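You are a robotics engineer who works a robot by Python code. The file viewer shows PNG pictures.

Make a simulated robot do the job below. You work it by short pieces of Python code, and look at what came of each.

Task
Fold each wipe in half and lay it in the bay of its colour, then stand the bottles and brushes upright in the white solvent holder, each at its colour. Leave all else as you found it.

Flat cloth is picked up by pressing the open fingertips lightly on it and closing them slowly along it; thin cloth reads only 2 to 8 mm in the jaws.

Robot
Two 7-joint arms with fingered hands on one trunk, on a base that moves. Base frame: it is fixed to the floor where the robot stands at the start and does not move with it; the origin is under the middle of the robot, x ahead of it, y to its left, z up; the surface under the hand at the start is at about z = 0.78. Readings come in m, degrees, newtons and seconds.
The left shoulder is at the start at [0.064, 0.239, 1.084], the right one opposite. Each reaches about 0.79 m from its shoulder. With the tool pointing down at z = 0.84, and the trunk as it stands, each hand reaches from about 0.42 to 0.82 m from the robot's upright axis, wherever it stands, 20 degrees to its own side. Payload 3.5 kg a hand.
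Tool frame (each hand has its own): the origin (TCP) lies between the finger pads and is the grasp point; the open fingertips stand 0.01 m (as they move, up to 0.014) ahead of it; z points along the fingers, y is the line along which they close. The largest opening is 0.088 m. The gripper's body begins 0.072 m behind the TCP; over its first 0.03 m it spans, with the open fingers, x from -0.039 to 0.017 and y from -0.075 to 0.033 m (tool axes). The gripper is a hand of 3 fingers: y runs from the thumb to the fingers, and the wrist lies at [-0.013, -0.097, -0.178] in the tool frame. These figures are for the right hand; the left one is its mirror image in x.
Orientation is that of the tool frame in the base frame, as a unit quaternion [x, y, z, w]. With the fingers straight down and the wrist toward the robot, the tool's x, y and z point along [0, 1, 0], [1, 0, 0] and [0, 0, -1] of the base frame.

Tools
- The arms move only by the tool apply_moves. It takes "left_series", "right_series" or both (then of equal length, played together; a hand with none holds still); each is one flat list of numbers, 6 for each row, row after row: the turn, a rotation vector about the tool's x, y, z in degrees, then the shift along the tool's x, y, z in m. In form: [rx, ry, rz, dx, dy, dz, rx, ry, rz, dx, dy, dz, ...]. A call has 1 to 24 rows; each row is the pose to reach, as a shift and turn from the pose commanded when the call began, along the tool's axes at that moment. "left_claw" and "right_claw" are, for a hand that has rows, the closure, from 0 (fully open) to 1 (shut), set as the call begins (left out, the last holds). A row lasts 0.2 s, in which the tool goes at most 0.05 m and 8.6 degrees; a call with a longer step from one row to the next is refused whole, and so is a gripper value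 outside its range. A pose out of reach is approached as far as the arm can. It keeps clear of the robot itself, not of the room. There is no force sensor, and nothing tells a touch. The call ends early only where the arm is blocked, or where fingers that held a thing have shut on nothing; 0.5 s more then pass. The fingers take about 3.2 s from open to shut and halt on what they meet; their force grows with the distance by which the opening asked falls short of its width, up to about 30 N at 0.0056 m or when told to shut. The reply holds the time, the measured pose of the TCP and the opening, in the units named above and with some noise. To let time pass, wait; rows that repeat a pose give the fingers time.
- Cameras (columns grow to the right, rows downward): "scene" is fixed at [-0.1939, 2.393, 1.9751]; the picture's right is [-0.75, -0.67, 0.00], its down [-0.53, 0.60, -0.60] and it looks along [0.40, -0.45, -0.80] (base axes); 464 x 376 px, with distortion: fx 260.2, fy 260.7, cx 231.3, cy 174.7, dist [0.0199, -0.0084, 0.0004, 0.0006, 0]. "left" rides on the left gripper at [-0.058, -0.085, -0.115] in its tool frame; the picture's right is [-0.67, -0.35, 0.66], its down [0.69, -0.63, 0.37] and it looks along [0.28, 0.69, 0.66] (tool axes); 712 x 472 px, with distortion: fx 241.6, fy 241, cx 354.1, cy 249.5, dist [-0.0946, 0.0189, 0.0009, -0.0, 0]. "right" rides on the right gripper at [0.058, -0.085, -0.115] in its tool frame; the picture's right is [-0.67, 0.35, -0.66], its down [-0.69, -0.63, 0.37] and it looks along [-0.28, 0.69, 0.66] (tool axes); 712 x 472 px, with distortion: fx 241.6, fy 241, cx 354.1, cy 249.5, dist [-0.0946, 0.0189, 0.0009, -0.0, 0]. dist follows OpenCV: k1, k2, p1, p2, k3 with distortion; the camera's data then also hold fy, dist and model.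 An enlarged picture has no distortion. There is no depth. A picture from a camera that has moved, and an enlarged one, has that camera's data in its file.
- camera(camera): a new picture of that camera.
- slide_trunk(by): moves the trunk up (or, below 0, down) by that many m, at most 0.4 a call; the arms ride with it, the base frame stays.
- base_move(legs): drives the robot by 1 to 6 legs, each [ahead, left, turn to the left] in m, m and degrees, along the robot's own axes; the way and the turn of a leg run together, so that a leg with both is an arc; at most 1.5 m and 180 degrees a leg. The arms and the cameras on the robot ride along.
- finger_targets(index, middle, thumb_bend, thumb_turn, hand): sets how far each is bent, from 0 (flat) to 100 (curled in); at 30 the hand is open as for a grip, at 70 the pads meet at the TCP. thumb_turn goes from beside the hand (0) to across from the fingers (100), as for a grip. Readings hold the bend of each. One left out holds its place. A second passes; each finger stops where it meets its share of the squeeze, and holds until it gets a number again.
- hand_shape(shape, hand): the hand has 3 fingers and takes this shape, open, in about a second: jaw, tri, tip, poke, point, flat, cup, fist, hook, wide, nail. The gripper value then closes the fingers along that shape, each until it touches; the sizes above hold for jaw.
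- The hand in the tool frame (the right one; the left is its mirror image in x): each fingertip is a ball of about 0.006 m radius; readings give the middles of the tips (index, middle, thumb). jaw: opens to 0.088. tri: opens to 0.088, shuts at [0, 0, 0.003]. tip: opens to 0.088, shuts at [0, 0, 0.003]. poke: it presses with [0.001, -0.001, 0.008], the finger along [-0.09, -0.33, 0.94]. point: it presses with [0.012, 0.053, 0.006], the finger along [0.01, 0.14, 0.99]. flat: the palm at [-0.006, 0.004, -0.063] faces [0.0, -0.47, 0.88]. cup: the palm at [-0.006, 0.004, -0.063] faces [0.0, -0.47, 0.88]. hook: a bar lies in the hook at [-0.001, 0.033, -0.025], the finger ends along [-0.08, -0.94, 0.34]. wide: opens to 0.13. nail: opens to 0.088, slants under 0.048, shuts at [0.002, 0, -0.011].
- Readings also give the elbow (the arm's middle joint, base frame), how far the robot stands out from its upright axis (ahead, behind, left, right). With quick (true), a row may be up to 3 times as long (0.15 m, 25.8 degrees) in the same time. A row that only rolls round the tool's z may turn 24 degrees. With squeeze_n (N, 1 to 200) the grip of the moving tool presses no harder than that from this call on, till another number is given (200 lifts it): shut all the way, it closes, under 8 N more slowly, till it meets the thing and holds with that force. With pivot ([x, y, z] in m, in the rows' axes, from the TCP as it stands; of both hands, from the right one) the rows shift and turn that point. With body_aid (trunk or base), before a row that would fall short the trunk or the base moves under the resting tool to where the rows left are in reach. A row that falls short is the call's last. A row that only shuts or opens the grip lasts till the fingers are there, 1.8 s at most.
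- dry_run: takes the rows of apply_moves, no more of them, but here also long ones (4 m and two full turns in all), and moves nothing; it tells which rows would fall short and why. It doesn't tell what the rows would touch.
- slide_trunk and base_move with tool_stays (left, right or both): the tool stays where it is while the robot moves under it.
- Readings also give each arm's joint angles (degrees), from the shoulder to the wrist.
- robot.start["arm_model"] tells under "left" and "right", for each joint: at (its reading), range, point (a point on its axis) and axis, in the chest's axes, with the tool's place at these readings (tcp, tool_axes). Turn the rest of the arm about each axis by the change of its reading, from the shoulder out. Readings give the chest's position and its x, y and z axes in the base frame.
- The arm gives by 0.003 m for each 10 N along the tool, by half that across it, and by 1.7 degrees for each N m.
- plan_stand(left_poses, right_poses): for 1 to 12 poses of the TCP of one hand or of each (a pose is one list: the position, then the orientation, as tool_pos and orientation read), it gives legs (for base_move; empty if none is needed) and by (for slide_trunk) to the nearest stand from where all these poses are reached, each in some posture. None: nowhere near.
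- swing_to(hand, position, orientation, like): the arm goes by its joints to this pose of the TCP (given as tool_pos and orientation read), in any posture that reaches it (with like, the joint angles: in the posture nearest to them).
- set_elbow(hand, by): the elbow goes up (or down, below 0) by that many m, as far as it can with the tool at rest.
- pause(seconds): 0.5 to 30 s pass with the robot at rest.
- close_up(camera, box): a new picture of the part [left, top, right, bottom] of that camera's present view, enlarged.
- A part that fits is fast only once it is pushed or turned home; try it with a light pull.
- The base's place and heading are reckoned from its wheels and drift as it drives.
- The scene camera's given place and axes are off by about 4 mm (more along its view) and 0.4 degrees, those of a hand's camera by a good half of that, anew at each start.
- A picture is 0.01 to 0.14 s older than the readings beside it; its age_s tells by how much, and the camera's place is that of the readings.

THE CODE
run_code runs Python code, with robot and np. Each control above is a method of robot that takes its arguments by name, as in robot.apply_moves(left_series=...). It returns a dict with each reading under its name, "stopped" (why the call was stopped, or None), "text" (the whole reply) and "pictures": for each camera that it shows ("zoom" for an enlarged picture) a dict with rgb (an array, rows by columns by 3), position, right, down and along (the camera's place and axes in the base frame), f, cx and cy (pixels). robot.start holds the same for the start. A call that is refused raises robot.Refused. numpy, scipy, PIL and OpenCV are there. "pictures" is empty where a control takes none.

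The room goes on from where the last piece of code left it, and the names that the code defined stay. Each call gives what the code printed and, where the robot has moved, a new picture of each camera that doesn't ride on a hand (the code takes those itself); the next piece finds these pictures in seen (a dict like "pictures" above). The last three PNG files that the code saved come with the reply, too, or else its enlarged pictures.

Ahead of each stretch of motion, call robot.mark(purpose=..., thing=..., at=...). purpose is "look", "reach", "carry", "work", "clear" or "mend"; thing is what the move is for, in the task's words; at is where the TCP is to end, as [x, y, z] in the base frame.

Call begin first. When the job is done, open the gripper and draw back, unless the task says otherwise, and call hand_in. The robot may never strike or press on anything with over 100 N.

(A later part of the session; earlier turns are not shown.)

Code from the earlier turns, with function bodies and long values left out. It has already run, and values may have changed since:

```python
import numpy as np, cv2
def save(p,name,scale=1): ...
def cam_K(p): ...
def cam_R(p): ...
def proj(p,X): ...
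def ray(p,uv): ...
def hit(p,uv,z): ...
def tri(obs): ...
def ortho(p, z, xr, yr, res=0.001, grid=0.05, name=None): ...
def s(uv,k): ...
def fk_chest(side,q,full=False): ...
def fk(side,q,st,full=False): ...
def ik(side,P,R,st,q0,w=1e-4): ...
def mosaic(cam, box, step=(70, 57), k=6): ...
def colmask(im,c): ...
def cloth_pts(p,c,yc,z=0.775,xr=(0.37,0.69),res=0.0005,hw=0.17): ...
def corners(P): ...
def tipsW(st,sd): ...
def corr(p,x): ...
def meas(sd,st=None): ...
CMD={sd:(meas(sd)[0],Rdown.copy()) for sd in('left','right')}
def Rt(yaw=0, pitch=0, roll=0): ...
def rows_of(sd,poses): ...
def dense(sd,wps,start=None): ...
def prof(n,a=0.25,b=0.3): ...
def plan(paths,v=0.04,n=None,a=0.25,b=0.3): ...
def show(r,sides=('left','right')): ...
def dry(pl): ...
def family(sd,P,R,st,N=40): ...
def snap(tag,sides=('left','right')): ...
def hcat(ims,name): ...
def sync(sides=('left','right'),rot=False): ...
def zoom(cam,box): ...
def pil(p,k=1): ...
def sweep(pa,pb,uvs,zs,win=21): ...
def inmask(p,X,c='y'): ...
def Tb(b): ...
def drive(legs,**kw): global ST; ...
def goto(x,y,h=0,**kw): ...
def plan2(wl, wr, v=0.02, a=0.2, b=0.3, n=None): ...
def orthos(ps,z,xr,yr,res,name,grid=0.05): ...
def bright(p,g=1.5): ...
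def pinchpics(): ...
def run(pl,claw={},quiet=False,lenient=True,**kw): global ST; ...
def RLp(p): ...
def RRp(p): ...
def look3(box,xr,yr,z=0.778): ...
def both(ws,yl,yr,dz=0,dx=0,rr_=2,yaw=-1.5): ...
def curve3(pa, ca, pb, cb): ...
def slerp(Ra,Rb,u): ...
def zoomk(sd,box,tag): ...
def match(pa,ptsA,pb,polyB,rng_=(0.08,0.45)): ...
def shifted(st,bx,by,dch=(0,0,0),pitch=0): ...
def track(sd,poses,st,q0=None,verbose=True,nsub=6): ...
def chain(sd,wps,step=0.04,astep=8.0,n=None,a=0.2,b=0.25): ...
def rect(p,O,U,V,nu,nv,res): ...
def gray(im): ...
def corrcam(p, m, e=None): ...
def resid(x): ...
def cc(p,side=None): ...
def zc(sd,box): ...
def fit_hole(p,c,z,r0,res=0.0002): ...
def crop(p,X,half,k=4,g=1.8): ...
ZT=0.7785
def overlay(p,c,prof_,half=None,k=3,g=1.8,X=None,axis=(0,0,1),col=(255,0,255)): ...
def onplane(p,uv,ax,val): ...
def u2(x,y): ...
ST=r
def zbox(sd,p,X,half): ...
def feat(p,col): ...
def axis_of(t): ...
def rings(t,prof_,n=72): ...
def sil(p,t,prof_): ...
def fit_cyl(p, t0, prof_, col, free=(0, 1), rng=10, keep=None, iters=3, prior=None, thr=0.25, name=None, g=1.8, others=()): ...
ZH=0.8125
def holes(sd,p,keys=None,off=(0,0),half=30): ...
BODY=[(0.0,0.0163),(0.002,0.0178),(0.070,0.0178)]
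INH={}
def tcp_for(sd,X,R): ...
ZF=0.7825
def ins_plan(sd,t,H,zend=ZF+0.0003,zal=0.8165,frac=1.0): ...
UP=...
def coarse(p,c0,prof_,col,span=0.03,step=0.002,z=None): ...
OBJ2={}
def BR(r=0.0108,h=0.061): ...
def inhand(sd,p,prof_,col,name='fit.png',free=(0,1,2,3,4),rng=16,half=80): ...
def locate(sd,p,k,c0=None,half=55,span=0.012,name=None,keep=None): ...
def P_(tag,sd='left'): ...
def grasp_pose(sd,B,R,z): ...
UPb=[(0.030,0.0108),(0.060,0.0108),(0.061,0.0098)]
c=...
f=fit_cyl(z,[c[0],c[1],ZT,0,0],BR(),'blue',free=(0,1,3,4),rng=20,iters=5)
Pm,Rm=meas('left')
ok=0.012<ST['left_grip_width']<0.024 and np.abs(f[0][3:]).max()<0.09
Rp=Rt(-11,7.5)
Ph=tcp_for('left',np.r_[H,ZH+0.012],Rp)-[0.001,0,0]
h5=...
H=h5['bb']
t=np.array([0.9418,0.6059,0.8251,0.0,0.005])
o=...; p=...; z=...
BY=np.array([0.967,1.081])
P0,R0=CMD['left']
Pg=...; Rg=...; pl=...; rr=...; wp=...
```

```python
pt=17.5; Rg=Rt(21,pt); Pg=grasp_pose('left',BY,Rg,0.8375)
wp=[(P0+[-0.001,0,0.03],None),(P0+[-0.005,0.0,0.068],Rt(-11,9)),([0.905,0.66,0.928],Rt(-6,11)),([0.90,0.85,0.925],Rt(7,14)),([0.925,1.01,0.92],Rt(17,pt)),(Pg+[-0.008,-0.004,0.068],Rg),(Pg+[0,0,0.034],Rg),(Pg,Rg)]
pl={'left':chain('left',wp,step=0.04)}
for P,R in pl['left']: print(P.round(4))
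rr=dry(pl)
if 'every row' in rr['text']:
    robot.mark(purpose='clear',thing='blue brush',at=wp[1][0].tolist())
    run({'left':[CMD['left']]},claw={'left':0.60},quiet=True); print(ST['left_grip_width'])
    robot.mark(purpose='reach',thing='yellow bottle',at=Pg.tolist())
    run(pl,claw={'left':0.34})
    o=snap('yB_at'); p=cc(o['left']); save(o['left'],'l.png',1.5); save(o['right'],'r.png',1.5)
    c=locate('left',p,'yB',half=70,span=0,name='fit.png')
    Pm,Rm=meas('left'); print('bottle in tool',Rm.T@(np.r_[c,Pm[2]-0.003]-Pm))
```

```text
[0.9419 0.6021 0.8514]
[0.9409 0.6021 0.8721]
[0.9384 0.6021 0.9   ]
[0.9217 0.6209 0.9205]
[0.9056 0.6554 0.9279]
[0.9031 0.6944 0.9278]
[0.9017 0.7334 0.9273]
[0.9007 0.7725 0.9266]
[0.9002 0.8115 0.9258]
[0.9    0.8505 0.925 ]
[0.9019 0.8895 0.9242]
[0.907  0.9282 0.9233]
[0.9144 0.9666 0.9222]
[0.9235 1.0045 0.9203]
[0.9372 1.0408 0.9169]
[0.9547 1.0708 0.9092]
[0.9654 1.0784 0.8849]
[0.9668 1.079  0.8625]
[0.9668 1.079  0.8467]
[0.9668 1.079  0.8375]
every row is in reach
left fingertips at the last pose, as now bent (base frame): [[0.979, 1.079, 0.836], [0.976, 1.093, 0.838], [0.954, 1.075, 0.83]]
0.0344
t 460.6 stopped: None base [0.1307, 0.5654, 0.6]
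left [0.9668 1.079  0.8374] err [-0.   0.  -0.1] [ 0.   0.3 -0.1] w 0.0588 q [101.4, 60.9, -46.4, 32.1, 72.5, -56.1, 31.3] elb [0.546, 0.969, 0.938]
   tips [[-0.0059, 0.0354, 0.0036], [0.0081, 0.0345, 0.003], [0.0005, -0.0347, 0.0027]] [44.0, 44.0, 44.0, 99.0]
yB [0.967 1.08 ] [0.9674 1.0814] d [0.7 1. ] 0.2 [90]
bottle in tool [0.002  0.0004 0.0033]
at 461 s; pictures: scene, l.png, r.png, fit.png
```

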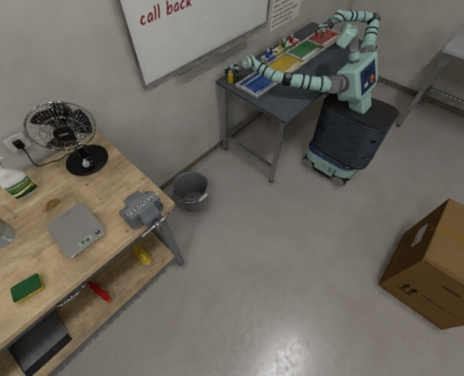

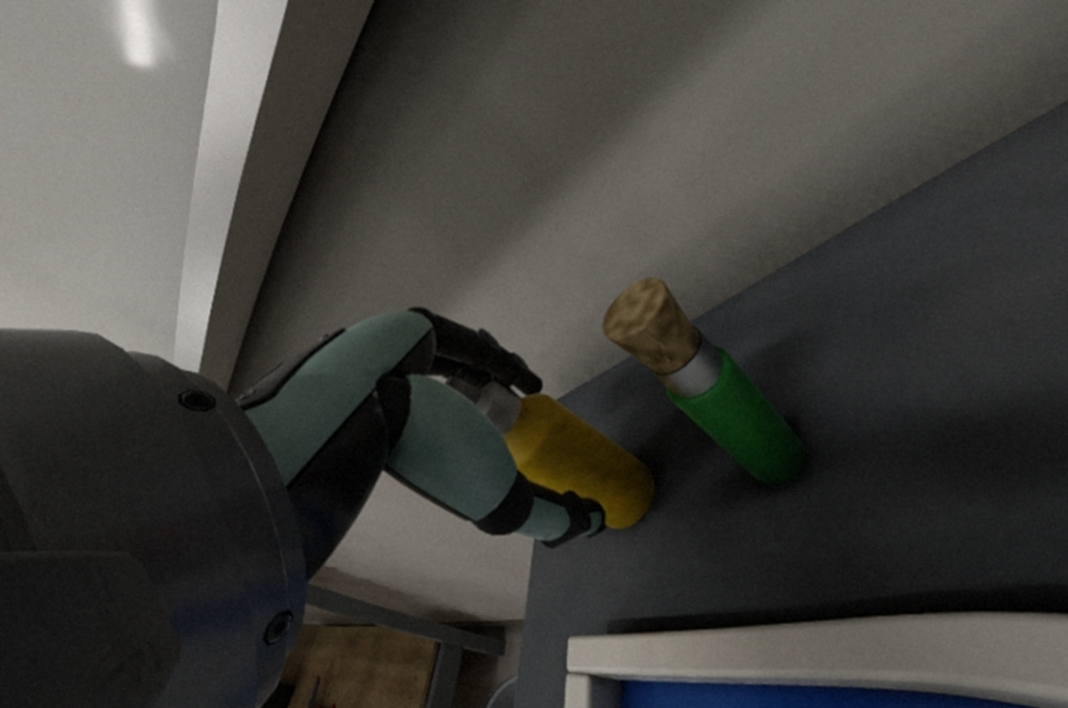

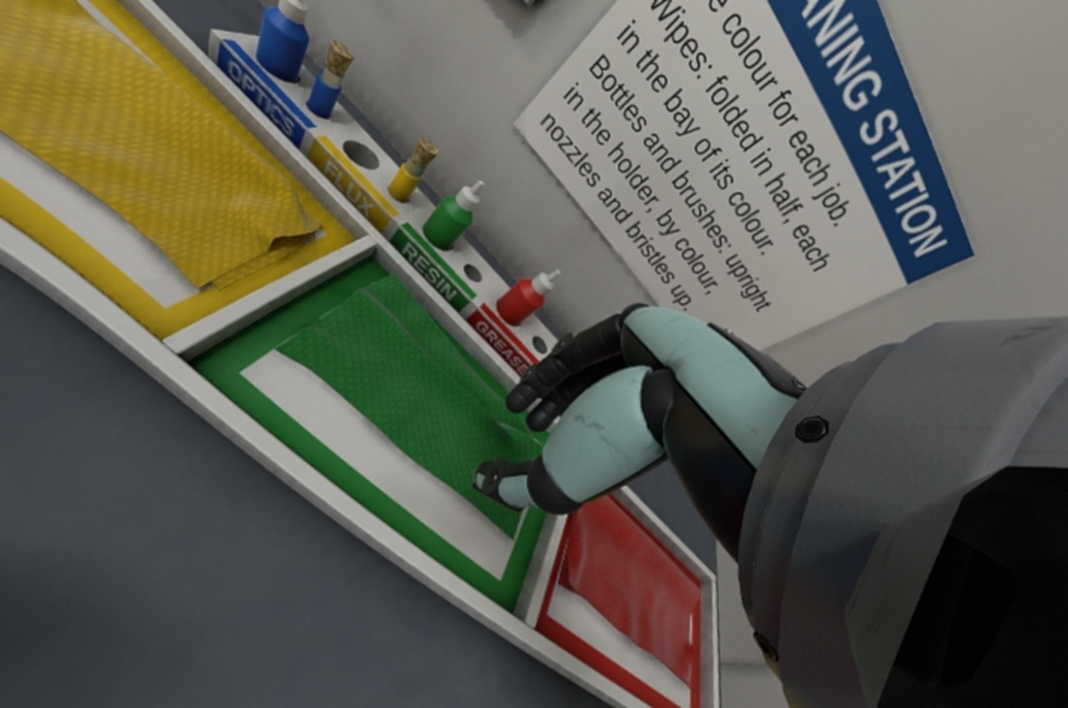

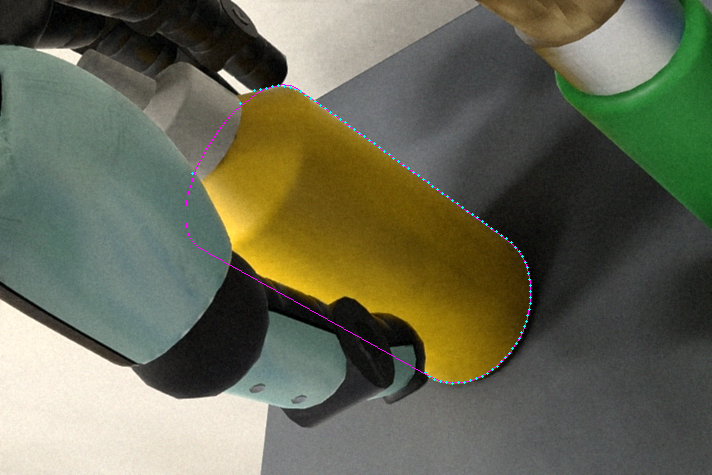

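```python
OBJ2['gb']=locate('left',p,'gb',half=70,span=0)
r=run({'left':[CMD['left']]},claw={'left':1.0},squeeze_n=12)
o=snap('yB_grip',('left',)); p=cc(o['left'])
z=zbox('left',p,np.r_[c,0.83],80)
f=fit_cyl(z,[c[0],c[1],ZT,0,0],BODY,'yellow',free=(0,1,3,4),rng=20,iters=5,name='grip.png'); print(f)
Pm,Rm=meas('left'); INH['left']=(Rm.T@(f[0][:3]-Pm),Rm.T@axis_of(f[0])); print(INH)
ok=0.026<ST['left_grip_width']<0.038 and np.abs(f[0][3:]).max()<0.12
rel=np.degrees(np.arctan2(INH['left'][1][1],-INH['left'][1][2])); print('lean in hand',rel)
Rp=Rt(-16,rel-0.5); H=np.array([0.9422,0.5479]); P0,R0=CMD['left']
Ph=tcp_for('left',np.r_[H,ZH+0.012],Rp)-[0.0005,0,0]
wp=[(P0+[-0.005,-0.002,0.028],None),([0.917,1.058,0.894],Rt(19,17)),([0.886,0.97,0.90],Rt(13,16.5)),([0.878,0.77,0.903],Rt(-1,15.5)),([0.879,0.63,0.903],Rt(-11,rel)),([0.902,0.563,0.895],Rt(-15,rel-0.5)),(Ph,Rp)]
pl={'left':chain('left',wp,step=0.043)}
track('left',pl['left'],ST,nsub=2); rr=dry(pl)
if ok and 'every row' in rr['text']:
    robot.mark(purpose='carry',thing='yellow bottle',at=(Ph-[0,0,0.042]).tolist())
    run(pl)
    o=snap('yB_over'); p=cc(o['left']); save(o['left'],'l.png',1.5)
    t1,t2=inhand('left',p,BODY,'yellow',half=80,rng=25)
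    h5=holes('left',p,keys=['yB','gb'],off=(0.001,0.0035))
    pr=cc(o['right']); h5r=holes('right',pr,keys=['yB','gb'],off=(0.001,0.0035))
    zr=zbox('right',pr,t1[:3]+[0,0,0.025],45); zl=zbox('left',p,t1[:3]+[0,0,0.025],80)
    print('two views',fit_cyl(zl,t1,BODY,'yellow',free=(0,1,2,3,4),others=[zr],name='fit.png'))
```

```text
gb [0.959 1.009] [0.9602 1.0102] d [0.8 1.7] 0.68 [135]
t 462.6 stopped: None base [0.1307, 0.5654, 0.6]
left [0.9667 1.079  0.8369] err [-0.1  0.  -0.6] [-0.1  0.3 -0.2] w 0.0294 q [101.4, 60.9, -46.4, 31.9, 72.7, -56.1, 31.2] elb [0.546, 0.969, 0.938]
   tips [[-0.0043, 0.0202, 0.0031], [0.0087, 0.0192, 0.0025], [-0.0013, -0.0244, 0.0013]] [57.0, 57.0, 55.0, 100.0]
(array([ 0.9685,  1.0821,  0.7785, -0.0439, -0.0147]), 0.22584575703214682, [101])
{'left': (array([ 0.0023, -0.0146,  0.0566]), array([ 0.0015,  0.2512, -0.9679]))}
lean in hand 14.549346610437013
  left [0.966 1.078 0.852] [103.  60. -45.  30.  72. -57.  30.] e 0.0 0.0 elb [0.55 0.96 0.94]
  left [0.957 1.075 0.872] [102.  63. -44.  36.  73. -61.  34.] e 0.0 0.0 elb [0.54 0.98 0.95]
  left [0.933 1.067 0.888] [ 98.  70. -44.  51.  75. -68.  42.] e 0.0 0.0 elb [0.52 1.01 0.95]
  left [0.906 1.042 0.896] [ 95.  77. -43.  66.  78. -72.  50.] e 0.0 0.0 elb [0.49 1.03 0.95]
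  left [0.892 1.004 0.899] [ 93.  79. -43.  75.  79. -75.  57.] e 0.0 0.0 elb [0.48 1.04 0.95]
  left [0.885 0.963 0.9  ] [ 94.  78. -43.  81.  79. -78.  62.] e 0.0 0.0 elb [0.49 1.04 0.95]
  left [0.883 0.922 0.901] [ 95.  76. -44.  85.  79. -81.  65.] e 0.0 0.0 elb [0.5  1.03 0.95]
  left [0.88  0.881 0.902] [ 98.  74. -47.  88.  80. -83.  68.] e 0.0 0.0 elb [0.51 1.02 0.95]
  left [0.879 0.84  0.903] [100.  71. -48.  90.  80. -85.  71.] e 0.0 0.0 elb [0.52 1.   0.95]
  left [0.878 0.799 0.903] [102.  67. -49.  90.  79. -87.  73.] e 0.0 0.0 elb [0.53 0.99 0.95]
  left [0.878 0.758 0.903] [104.  62. -50.  90.  79. -88.  74.] e 0.0 0.0 elb [0.55 0.97 0.95]
  left [0.878 0.717 0.903] [106.  57. -51.  89.  79. -89.  75.] e 0.0 0.0 elb [0.56 0.94 0.95]
  left [0.878 0.676 0.903] [109.  52. -52.  86.  78. -89.  75.] e 0.0 0.0 elb [0.58 0.92 0.95]
  left [0.879 0.635 0.903] [111.  47. -53.  83.  78. -89.  74.] e 0.0 0.0 elb [0.59 0.89 0.95]
  left [0.885 0.596 0.901] [115.  42. -58.  77.  78. -85.  72.] e 0.0 0.0 elb [0.59 0.86 0.96]
  left [0.898 0.568 0.896] [116.  36. -58.  69.  76. -82.  68.] e 0.0 0.0 elb [0.6  0.83 0.96]
  left [0.917 0.553 0.89 ] [117.  31. -58.  60.  75. -77.  62.] e 0.0 0.0 elb [0.6  0.8  0.96]
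  left [0.932 0.547 0.886] [118.  28. -58.  52.  75. -74.  57.] e 0.0 0.0 elb [0.6  0.79 0.96]
  left [0.941 0.546 0.883] [119.  26. -58.  47.  75. -71.  53.] e 0.0 0.0 elb [0.6  0.77 0.96]
every row is in reach
left fingertips at the last pose, as now bent (base frame): [[0.96, 0.536, 0.885], [0.964, 0.549, 0.885], [0.919, 0.551, 0.876]]
t 466.9 stopped: None base [0.1307, 0.5654, 0.6]
left [0.9406 0.5429 0.8834] err [-0.9 -2.7  0.4] [-0.2  0.5  0. ] w 0.03 q [118.6, 25.0, -55.4, 46.8, 73.6, -73.2, 53.2] elb [0.595, 0.772, 0.962]
   tips [[-0.0047, 0.0197, 0.0028], [0.0102, 0.019, 0.0042], [0.0001, -0.0228, 0.0016]] [58.0, 58.0, 55.0, 100.0]
pred [0.9403 0.5451 0.8249 0.0183 0.0019]
fixed z (array([0.9412, 0.5441, 0.8249, 0.0041, 0.0259]), 0.17402734110108042, [101])
free (array([ 0.9408,  0.544 ,  0.8259, -0.016 ,  0.0255]), 0.16758294171717125, [100])
yB [0.9421 0.5483] d [0.4 3.9] r 0.019 res 0.12 47
gb [0.9397 0.3863] d [0.9 3.8] r 0.0121 res 0.04 60
yB [0.943  0.5477] d [1.3 3.3] r 0.019 res 0.09 43
gb [0.9405 0.3854] d [1.7 2.9] r 0.0121 res 0.05 60
two views (array([0.9408, 0.5439, 0.825 , 0.0452, 0.0347]), 0.7604308232815242, [100, 129])
at 467 s; pictures: scene, grip.png, l.png, fit.png
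```

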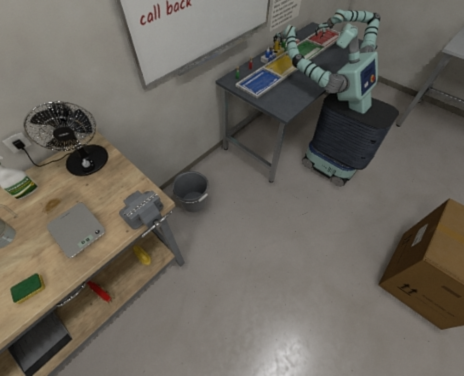

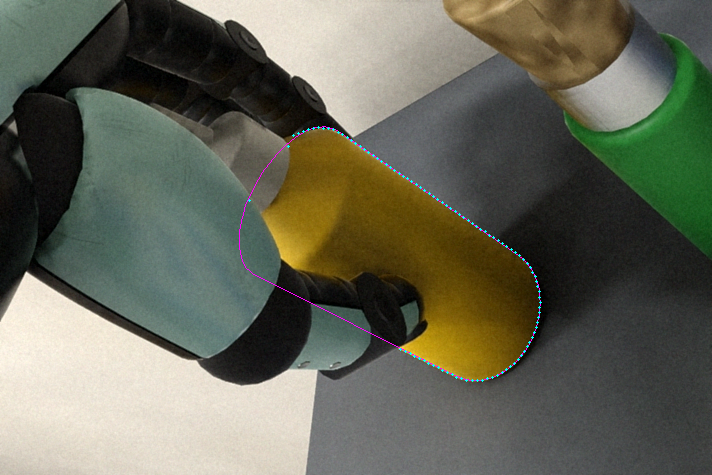

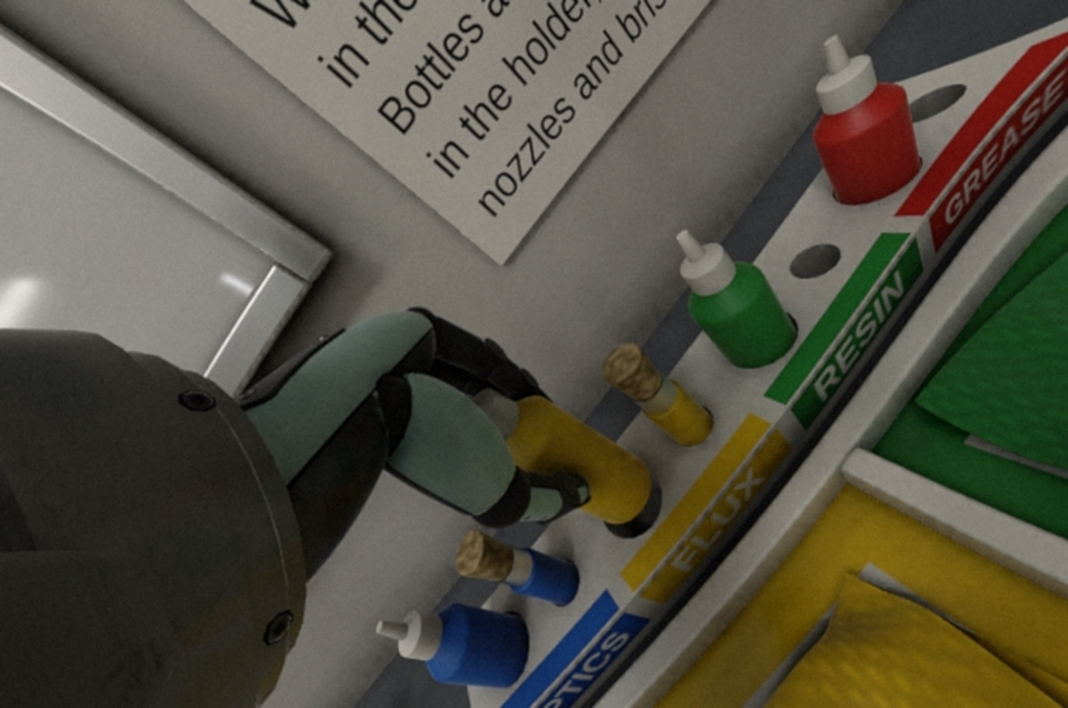

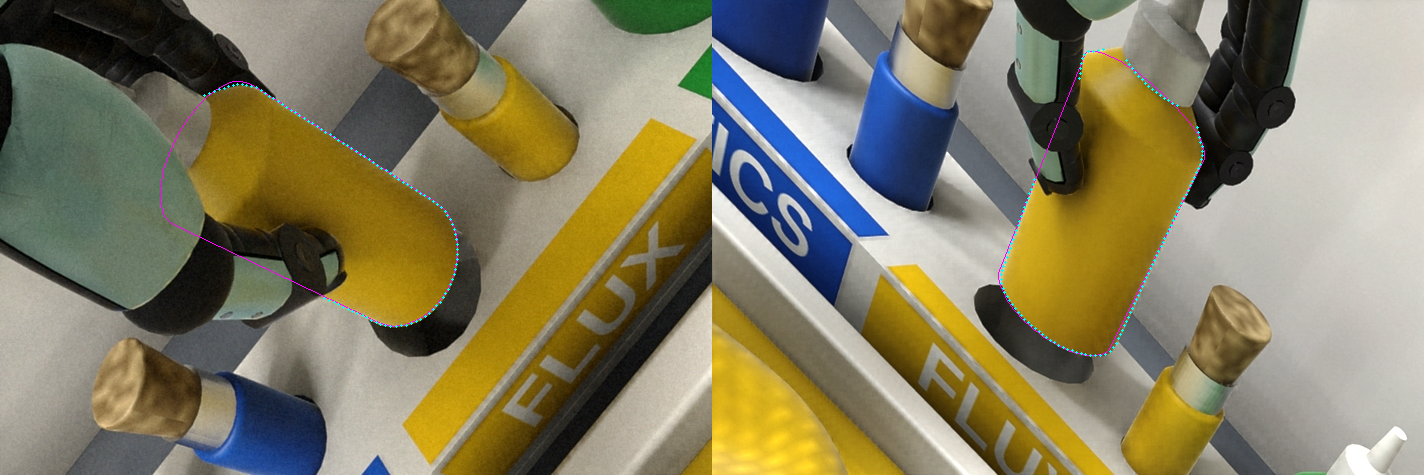

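```python
pq=robot.camera(camera='left')['pictures']['left']; Pm,Rm=meas('left')
print('tool from camera',np.array(pq['position'])-Rm@np.array([-0.058,-0.085,-0.115]),'meas',Pm,'cmd',CMD['left'][0])
H=np.array([0.9422,0.5481]); t=np.array([0.941,0.544,0.825,0.015,0.028])
Pc=CMD['left'][0]; e=Pm-Pc
pl={'left':ins_plan('left',t,H+0.5*e[:2],frac=0.8,zal=0.8175)[:2]}
robot.mark(purpose='carry',thing='yellow bottle',at=(pl['left'][-1][0]-[0,0,0.035]).tolist())
run(pl)
Pm0,Rm0=Pm,Rm; INH['left']=(Rm0.T@(t[:3]-Pm0),Rm0.T@axis_of(t))
o=snap('yB_over2'); p=cc(o['left'])
t1,t2=inhand('left',p,BODY,'yellow',half=80,rng=14)
h5=holes('left',p,keys=['yB','gb'],off=(0.001,0.0035))
pr=cc(o['right']); zr=zbox('right',pr,t1[:3]+[0,0,0.025],45); zl=zbox('left',p,t1[:3]+[0,0,0.025],80)
print('two views',fit_cyl(zl,t1,BODY,'yellow',free=(0,1,2,3,4),others=[zr],name='fit.png'))
```

```text
tool from camera [0.9397 0.5436 0.8822] meas [0.9406 0.5429 0.8834] cmd [0.9415 0.5456 0.883 ]
t 468.4 stopped: None base [0.1307, 0.5654, 0.6]
left [0.9415 0.5476 0.8757] err [-0.   0.6  0.3] [-0.1  0.2  0. ] w 0.03 q [117.4, 25.8, -56.1, 48.9, 71.8, -72.9, 53.8] elb [0.596, 0.778, 0.957]
   tips [[-0.0047, 0.0197, 0.0028], [0.0102, 0.019, 0.0042], [0.0001, -0.0228, 0.0016]] [58.0, 58.0, 55.0, 100.0]
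pred [ 0.9429  0.5501  0.8174 -0.0028  0.0046]
fixed z (array([ 0.9432,  0.5501,  0.8174, -0.0155,  0.0035]), 0.15234207490757967, [99])
free (array([ 0.9427,  0.55  ,  0.8186, -0.0399,  0.0032]), 0.1556379109690198, [100])
yB [0.9424 0.5477] d [0.7 3.3] r 0.0192 res 0.11 48
gb [0.94   0.3851] d [1.2 2.6] r 0.0121 res 0.04 60
two views (array([ 0.9429,  0.5499,  0.8178, -0.0015,  0.0088]), 0.521836389146074, [100, 123])
at 468 s; pictures: scene, fit.png
```

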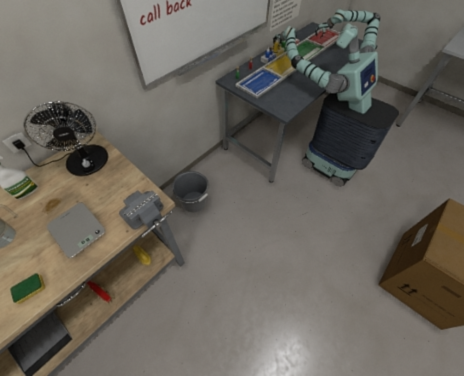

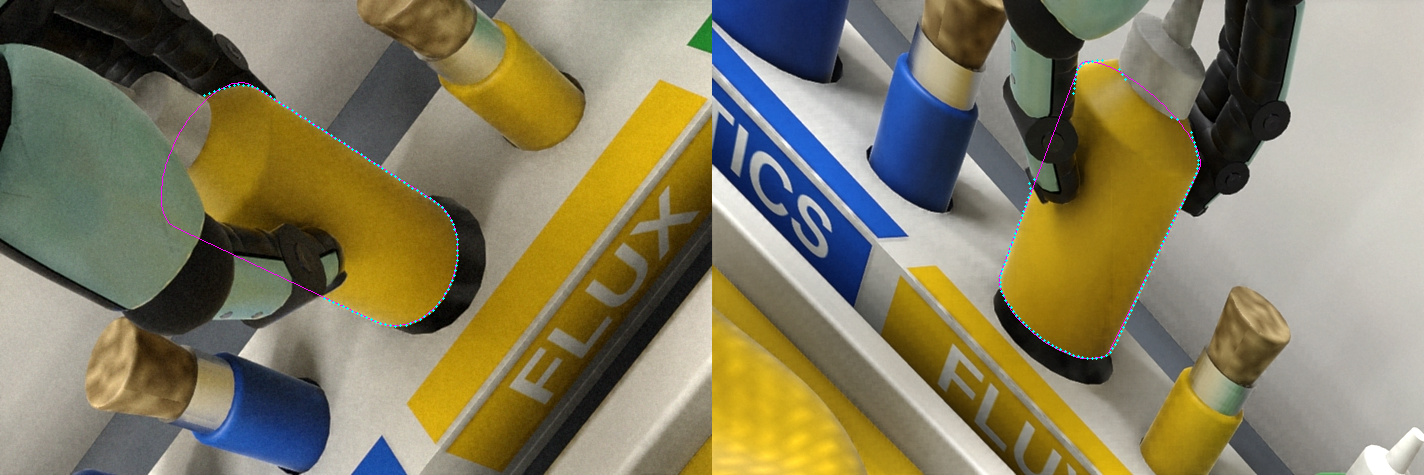

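```python
H=np.array([0.9424,0.5480]); t=np.array([0.943,0.550,0.8177,-0.005,0.005])
pl={'left':ins_plan('left',t,H,frac=0.5,zal=0.816)}
for P,R in pl['left']: print(P.round(4))
rr=dry(pl)
if 'every row' in rr['text']:
    robot.mark(purpose='carry',thing='yellow bottle',at=pl['left'][-1][0].tolist())
    run(pl)
    o=snap('yB_in'); p=cc(o['left']); pr=cc(o['right'])
    z=zbox('left',p,np.r_[H,0.825],80); zr=zbox('right',pr,np.r_[H,0.83],45)
    print(fit_cyl(z,[H[0],H[1],ZF,0,0],UP,'yellow',free=(0,1,2),rng=14,others=[zr],name='fit.png'))
```

```text
[0.9411 0.5449 0.8737]
[0.9411 0.5449 0.8682]
[0.9411 0.5449 0.8597]
[0.9411 0.5449 0.8507]
[0.9411 0.5449 0.8437]
[0.9411 0.5449 0.8405]
every row is in reach
left fingertips at the last pose, as now bent (base frame): [[0.958, 0.535, 0.842], [0.962, 0.55, 0.843], [0.92, 0.551, 0.833]]
t 469.9 stopped: None base [0.1307, 0.5654, 0.6]
left [0.9408 0.5455 0.8411] err [-0.3  0.6  0.6] [ 0.1  0.3 -0. ] w 0.03 q [114.2, 25.4, -57.1, 50.7, 68.8, -70.8, 55.3] elb [0.597, 0.781, 0.938]
   tips [[-0.0047, 0.0197, 0.0028], [0.0102, 0.019, 0.0042], [0.0001, -0.0228, 0.0016]] [58.0, 58.0, 55.0, 100.0]
(array([0.9423, 0.5483, 0.7821, 0.    , 0.    ]), 0.6591142766769167, [84, 114])
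at 470 s; pictures: scene, fit.png
```

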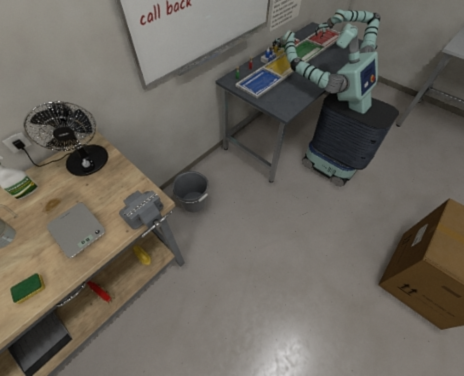

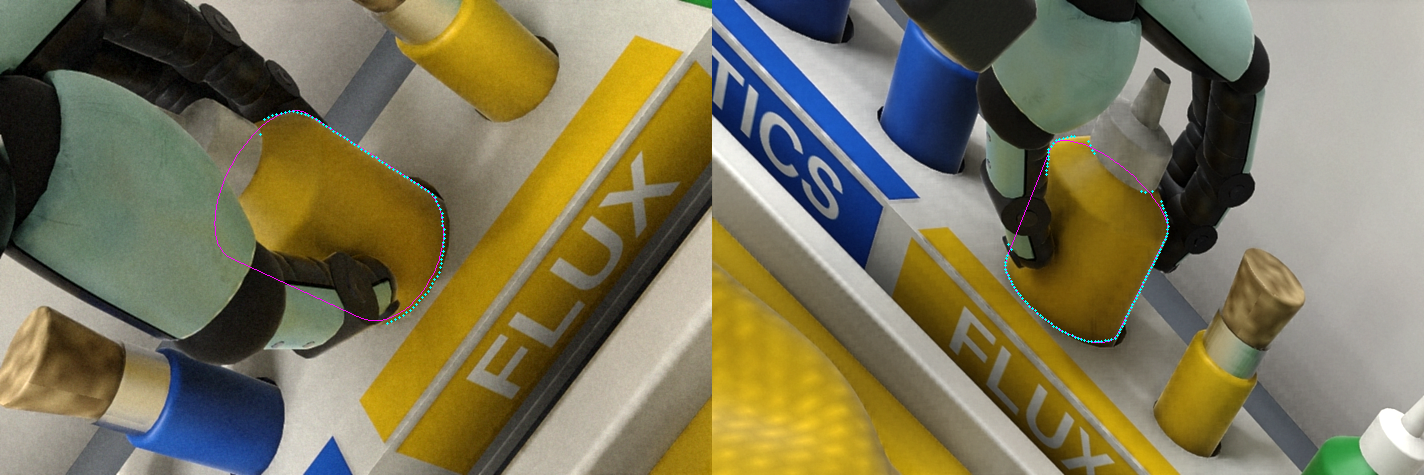

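```python
BG=np.array([0.9598,1.0094]); P0,R0=CMD['left']; Rg=Rt(15,13); Pg=grasp_pose('left',BG,Rg,0.834)
wp=[(P0+[-0.0005,0,0.033],None),(P0+[-0.004,0.001,0.070],Rt(-15,13.5)),([0.908,0.62,0.928],Rt(-10,13)),([0.90,0.78,0.923],Rt(1,13)),([0.922,0.94,0.912],Rt(11,13)),(Pg+[-0.004,-0.005,0.058],Rg),(Pg+[0,0,0.03],Rg),(Pg,Rg)]
pl={'left':chain('left',wp,step=0.04)}
track('left',pl['left'],ST,nsub=1)
rr=dry(pl)
if 'every row' in rr['text']:
    robot.mark(purpose='clear',thing='yellow bottle',at=wp[1][0].tolist())
    run({'left':[CMD['left']]},claw={'left':0.43},quiet=True); print(ST['left_grip_width'])
    robot.mark(purpose='reach',thing='green brush',at=Pg.tolist())
    run(pl)
    o=snap('gb_at'); p=cc(o['left']); save(o['left'],'l.png',1.5); save(o['right'],'r.png',1.5)
    c=locate('left',p,'gb',half=60,span=0,name='fit.png')
    Pm,Rm=meas('left'); print('brush in tool',Rm.T@(np.r_[c,Pm[2]-0.003]-Pm))
```

```text
left [0.941 0.545 0.854] [115.  26. -57.  50.  69. -71.  54.] e 0.0 0.0 elb [0.6  0.78 0.94]
  left [0.941 0.545 0.876] [117.  25. -56.  48.  71. -73.  53.] e 0.0 0.0 elb [0.6  0.77 0.95]
  left [0.938 0.545 0.905] [120.  25. -54.  46.  74. -76.  53.] e 0.0 0.0 elb [0.6  0.77 0.97]
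  left [0.924 0.57  0.922] [119.  31. -53.  55.  77. -82.  60.] e 0.0 0.0 elb [0.6  0.8  0.97]
  left [0.911 0.607 0.927] [117.  38. -53.  65.  79. -87.  65.] e 0.0 0.0 elb [0.6  0.84 0.97]
  left [0.906 0.645 0.928] [115.  44. -53.  71.  80. -90.  68.] e 0.0 0.0 elb [0.59 0.87 0.97]
  left [0.903 0.685 0.927] [113.  49. -52.  75.  81. -91.  70.] e 0.0 0.0 elb [0.58 0.9  0.97]
  left [0.901 0.724 0.925] [111.  54. -51.  78.  82. -91.  70.] e 0.0 0.0 elb [0.57 0.92 0.97]
  left [0.9   0.763 0.924] [107.  57. -47.  79.  81. -93.  69.] e 0.0 0.0 elb [0.56 0.94 0.96]
  left [0.901 0.802 0.922] [104.  59. -42.  79.  81. -94.  67.] e 0.0 0.0 elb [0.55 0.96 0.95]
  left [0.904 0.841 0.92 ] [102.  62. -41.  78.  81. -92.  64.] e 0.0 0.0 elb [0.55 0.97 0.95]
  left [0.909 0.88  0.918] [101.  65. -40.  74.  80. -89.  61.] e 0.0 0.0 elb [0.54 0.98 0.95]
  left [0.917 0.918 0.915] [100.  66. -39.  69.  80. -87.  56.] e 0.0 0.0 elb [0.53 0.99 0.95]
  left [0.928 0.956 0.91 ] [100.  66. -39.  62.  78. -83.  51.] e 0.0 0.0 elb [0.53 0.99 0.95]
  left [0.946 0.988 0.902] [103.  63. -40.  51.  76. -78.  44.] e 0.0 0.0 elb [0.54 0.97 0.95]
  left [0.958 1.005 0.883] [103.  60. -40.  43.  74. -73.  38.] e 0.0 0.0 elb [0.55 0.96 0.95]
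  left [0.96  1.007 0.86 ] [100.  60. -40.  44.  73. -70.  38.] e 0.0 0.0 elb [0.55 0.97 0.94]
  left [0.96  1.007 0.843] [ 98.  61. -40.  45.  73. -68.  38.] e 0.0 0.0 elb [0.55 0.97 0.93]
  left [0.96  1.007 0.834] [ 97.  61. -41.  46.  73. -67.  39.] e 0.0 0.0 elb [0.55 0.97 0.92]
every row is in reach
left fingertips at the last pose, as now bent (base frame): [[0.979, 1.008, 0.835], [0.975, 1.022, 0.835], [0.938, 1.002, 0.827]]
0.0498
t 476.1 stopped: None base [0.1307, 0.5654, 0.6]
left [0.9596 1.0077 0.8335] err [-0.   0.2 -0.5] [-0.1  0.2 -0.1] w 0.0501 q [99.7, 62.8, -48.4, 46.9, 76.7, -65.4, 40.7] elb [0.54, 0.978, 0.933]
   tips [[-0.0054, 0.0312, 0.0032], [0.0105, 0.0312, 0.0031], [0.0002, -0.032, 0.0032]] [47.0, 47.0, 47.0, 100.0]
gb [0.96 1.01] [0.9601 1.0095] d [-0.1 -0.7] 0.38 [131]
brush in tool [0.0016 0.0003 0.0031]
at 476 s; pictures: scene, l.png, r.png, fit.png
```

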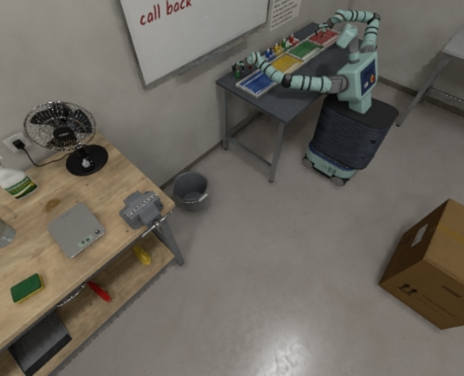

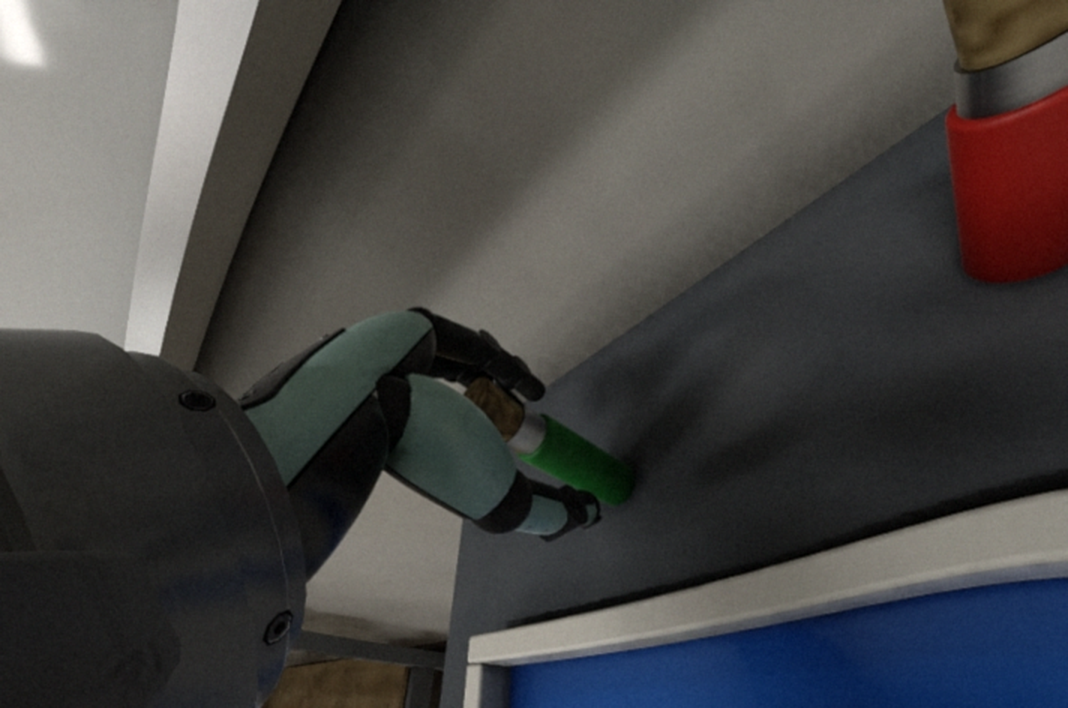

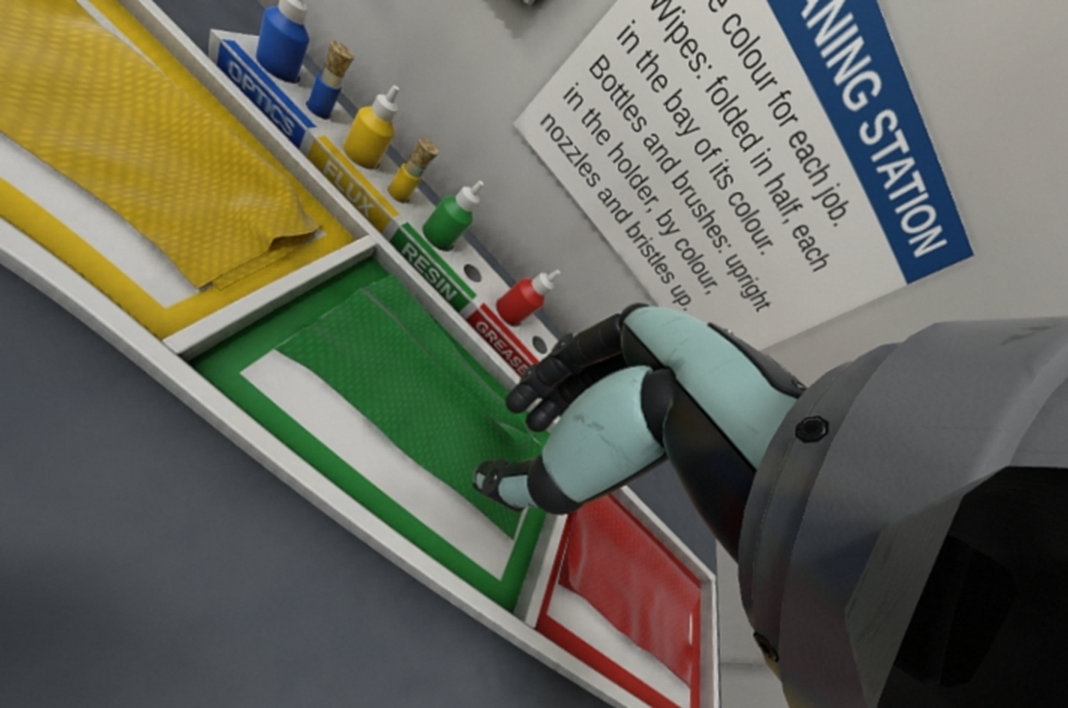

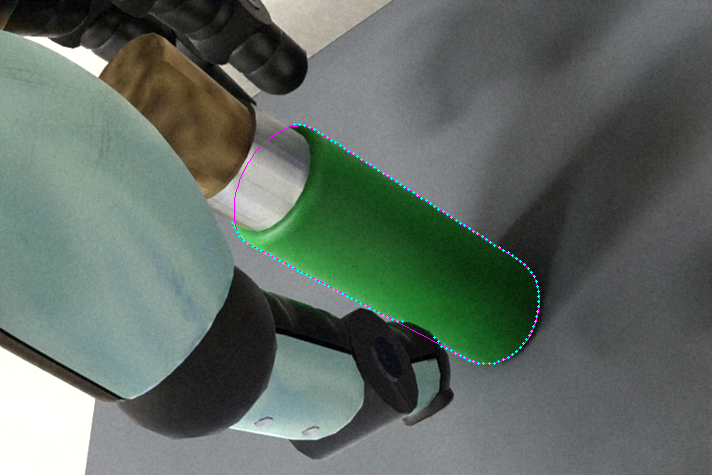

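```python
r=run({'left':[CMD['left']]},claw={'left':1.0},squeeze_n=10)
o=snap('gb_grip',('left',)); p=cc(o['left'])
z=zbox('left',p,np.r_[c,0.825],60)
f=fit_cyl(z,[c[0],c[1],ZT,0,0],BR(),'green',free=(0,1,3,4),rng=20,iters=5,name='grip.png'); print(f)
Pm,Rm=meas('left'); INH['left']=(Rm.T@(f[0][:3]-Pm),Rm.T@axis_of(f[0])); print(INH)
ok=0.012<ST['left_grip_width']<0.024 and np.abs(f[0][3:]).max()<0.12
rel=np.degrees(np.arctan2(INH['left'][1][1],-INH['left'][1][2])); print('lean in hand',rel)
P0,R0=CMD['left']
wp=[(P0+[-0.003,-0.001,0.028],None),([0.922,0.972,0.892],Rt(12,13)),([0.888,0.84,0.898],Rt(3,12)),([0.878,0.625,0.898],Rt(-11,10.5))]
pl={'left':chain('left',wp,step=0.043)}
track('left',pl['left'][-1:],ST); rr=dry(pl)
if ok and 'every row' in rr['text']:
    robot.mark(purpose='carry',thing='green brush',at=[0.939,0.384,0.838])
    run(pl)
    goto(0.128,0.338)
    o=snap('gb_front'); p=cc(o['left']); save(o['left'],'l.png',1.5)
    t1,t2=inhand('left',p,BR(),'green',half=60,rng=25)
    h5=holes('left',p,keys=['gb','rb'],off=(0.001,0.0035))
    pr=cc(o['right']); h5r=holes('right',pr,keys=['gb','rb'],off=(0.001,0.0035))
```

```text
t 478.2 stopped: None base [0.1307, 0.5654, 0.6]
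left [0.9596 1.0078 0.8336] err [-0.   0.3 -0.4] [-0.1  0.2 -0.1] w 0.0148 q [99.7, 62.8, -48.4, 46.9, 76.7, -65.4, 40.7] elb [0.54, 0.978, 0.933]
   tips [[-0.0045, 0.0119, 0.002], [0.0095, 0.013, 0.003], [-0.0005, -0.0148, 0.0015]] [64.0, 64.0, 62.0, 100.0]
(array([ 0.9626,  1.0102,  0.7785, -0.0494,  0.0154]), 0.2694542442268357, [101])
{'left': (array([ 0.0016, -0.0087,  0.0545]), array([ 0.027 ,  0.1781, -0.9836]))}
lean in hand 10.261904540849754
  left [0.878 0.625 0.898] [113.  44. -54.  78.  82. -91.  72.] e 0.0 0.0 elb [0.59 0.88 0.96]
every row is in reach
left fingertips at the last pose, as now bent (base frame): [[0.889, 0.618, 0.898], [0.893, 0.633, 0.898], [0.864, 0.628, 0.894]]
t 481.8 stopped: None base [0.1307, 0.5654, 0.6]
left [0.8781 0.6254 0.899 ] err [0.1 0.4 1. ] [ 0.1  0.3 -0.1] w 0.0151 q [113.2, 44.0, -53.6, 78.1, 82.6, -92.4, 72.5] elb [0.587, 0.876, 0.959]
   tips [[-0.0045, 0.0119, 0.002], [0.0095, 0.013, 0.003], [-0.0005, -0.0148, 0.0015]] [65.0, 64.0, 62.0, 100.0]
t 483.9 stopped: None base [0.1275, 0.3405, 0.6]
left [0.8764 0.4016 0.8985] err [1.6 1.5 0.5] [0.1 0.4 0.1] w 0.0151 q [113.1, 44.0, -53.6, 77.9, 82.6, -92.3, 72.4] elb [0.584, 0.652, 0.959]
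   tips [[-0.0045, 0.0119, 0.002], [0.0095, 0.013, 0.003], [-0.0005, -0.0148, 0.0015]] [65.0, 64.0, 62.0, 100.0]
right [0.7008 0.0938 0.9382] err [ 1.3 -0.9 -0.5] [0.2 0.4 0.2] w 0.0286 q [157.2, 95.2, -104.8, 120.9, -118.4, 86.2, -146.2] elb [0.405, -0.137, 1.071]
   tips [[0.0049, 0.0187, 0.0031], [-0.0081, 0.02, 0.0033], [-0.0001, -0.0192, 0.0017]] [59.0, 58.0, 57.0, 100.0]
pred [0.8777 0.403  0.8433 0.0078 0.0263]
fixed z (array([0.8778, 0.4032, 0.8433, 0.0031, 0.0284]), 0.31862401452565337, [79])
free (array([ 0.8777,  0.4032,  0.8435, -0.0024,  0.027 ]), 0.3370231892248796, [76])
gb [0.9399 0.387 ] d [1.1 4.5] r 0.012 res 0.05 60
rb [0.9384 0.277 ] d [1.7 4.7] r 0.0121 res 0.04 60
gb [0.9403 0.3866] d [1.5 4.1] r 0.012 res 0.05 60
rb [0.9389 0.2767] d [2.2 4.4] r 0.012 res 0.05 60
at 484 s; pictures: scene, grip.png, l.png, fit.png
```

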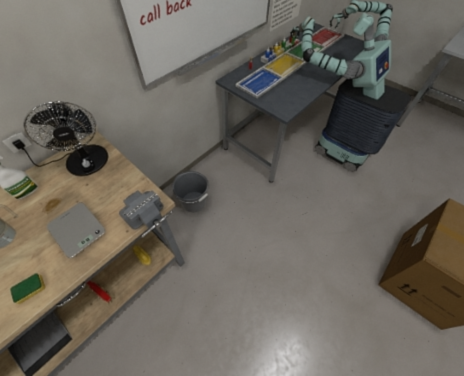

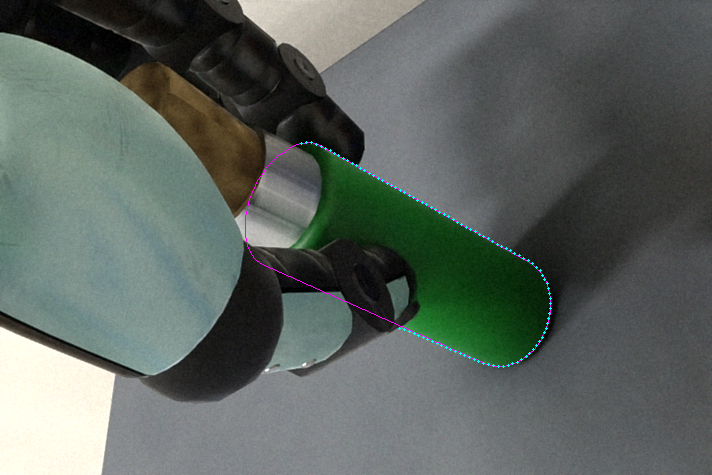

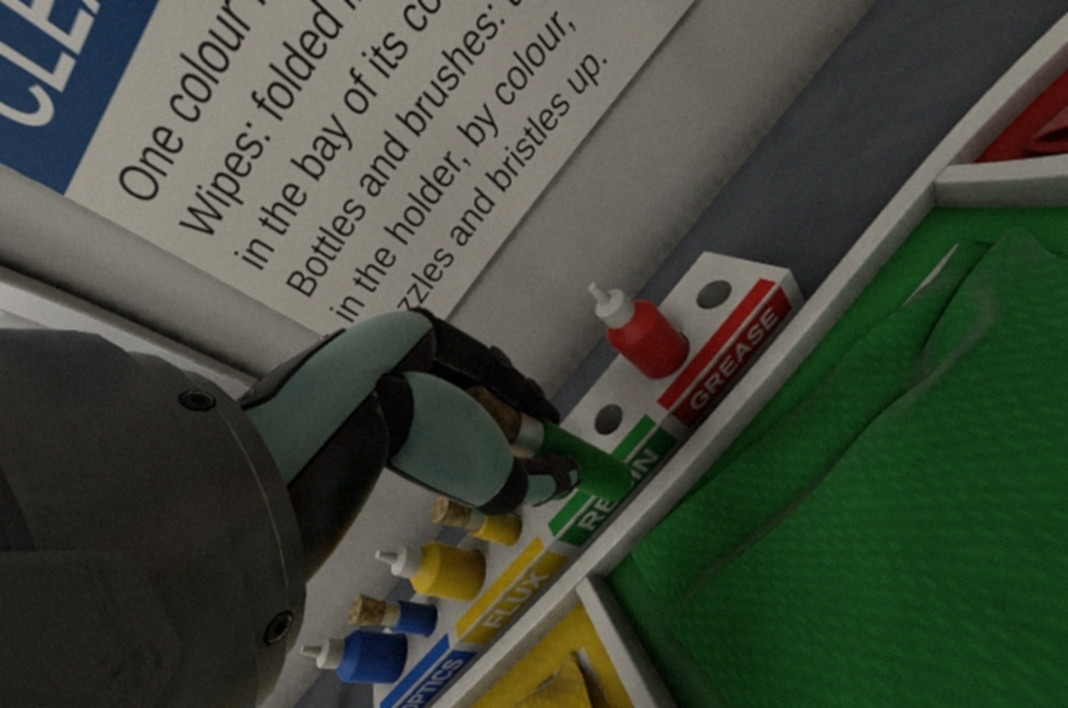

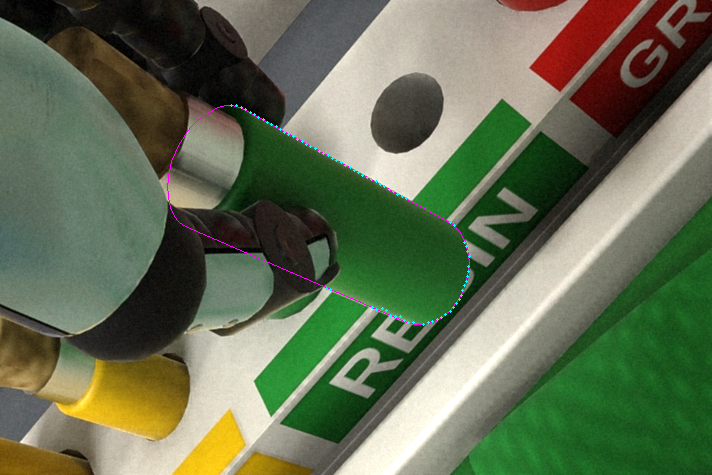

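```python
Pm,Rm=meas('left'); CMD['left']=(Pm-[0.0001,0.0004,0.0005],CMD['left'][1]); sync(('right',))
t=np.array([0.8778,0.4032,0.8433,0.004,0.027]); INH['left']=(Rm.T@(t[:3]-Pm),Rm.T@axis_of(t))
H=np.array([0.940,0.3868]); A=ins_plan('left',t,H,frac=0.9,zal=ZH+0.009)[1]
pl={'left':chain('left',[(A[0]+[-0.022,0.003,0.011],A[1]),A],step=0.025)}
for P,R in pl['left']: print(P.round(4))
rr=dry(pl)
if 'every row' in rr['text']:
    robot.mark(purpose='carry',thing='green brush',at=(A[0]-[0,0,0.039]).tolist())
    run(pl)
    o=snap('gb_over2'); p=cc(o['left']); save(o['left'],'l.png',1.5)
    t1,t2=inhand('left',p,BR(),'green',half=60,rng=20)
    h5=holes('left',p,keys=['gb','rb'],off=(0.001,0.0045))
    pr=cc(o['right'])
    zr=zbox('right',pr,t1[:3]+[0,0,0.025],40); zl=zbox('left',p,t1[:3]+[0,0,0.025],60)
    print('two views',fit_cyl(zl,t1,BR(),'green',free=(0,1,2,3,4),others=[zr],name='fit.png'))
```

```text
[0.8897 0.3949 0.8955]
[0.9088 0.3882 0.8898]
[0.9278 0.3845 0.882 ]
[0.9383 0.3835 0.8761]
every row is in reach
left fingertips at the last pose, as now bent (base frame): [[0.949, 0.377, 0.875], [0.953, 0.391, 0.876], [0.924, 0.387, 0.872]]
t 485.7 stopped: None base [0.1275, 0.3408, 0.6]
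left [0.9379 0.3838 0.8767] err [-0.4  0.3  0.6] [ 0.2  0.  -0. ] w 0.0151 q [115.9, 32.0, -54.3, 53.4, 75.7, -81.1, 57.0] elb [0.594, 0.589, 0.956]
   tips [[-0.0045, 0.0119, 0.002], [0.0095, 0.013, 0.003], [-0.0005, -0.0148, 0.0015]] [65.0, 64.0, 62.0, 100.0]
pred [ 0.9398  0.3869  0.8216 -0.0057  0.0006]
fixed z (array([ 0.9396,  0.3868,  0.8216, -0.0113,  0.0025]), 0.2232987292296329, [101])
free (array([ 0.9391,  0.3866,  0.8224, -0.0213,  0.0009]), 0.20657997013364238, [102])
gb [0.9398 0.3874] d [1.  4.9] r 0.0121 res 0.06 51
rb [0.9382 0.2773] d [1.5 5. ] r 0.0121 res 0.05 60
two views (array([0.9393, 0.3866, 0.822 , 0.005 , 0.0104]), 0.6252661333418814, [100, 111])
at 486 s; pictures: scene, l.png, fit.png
```

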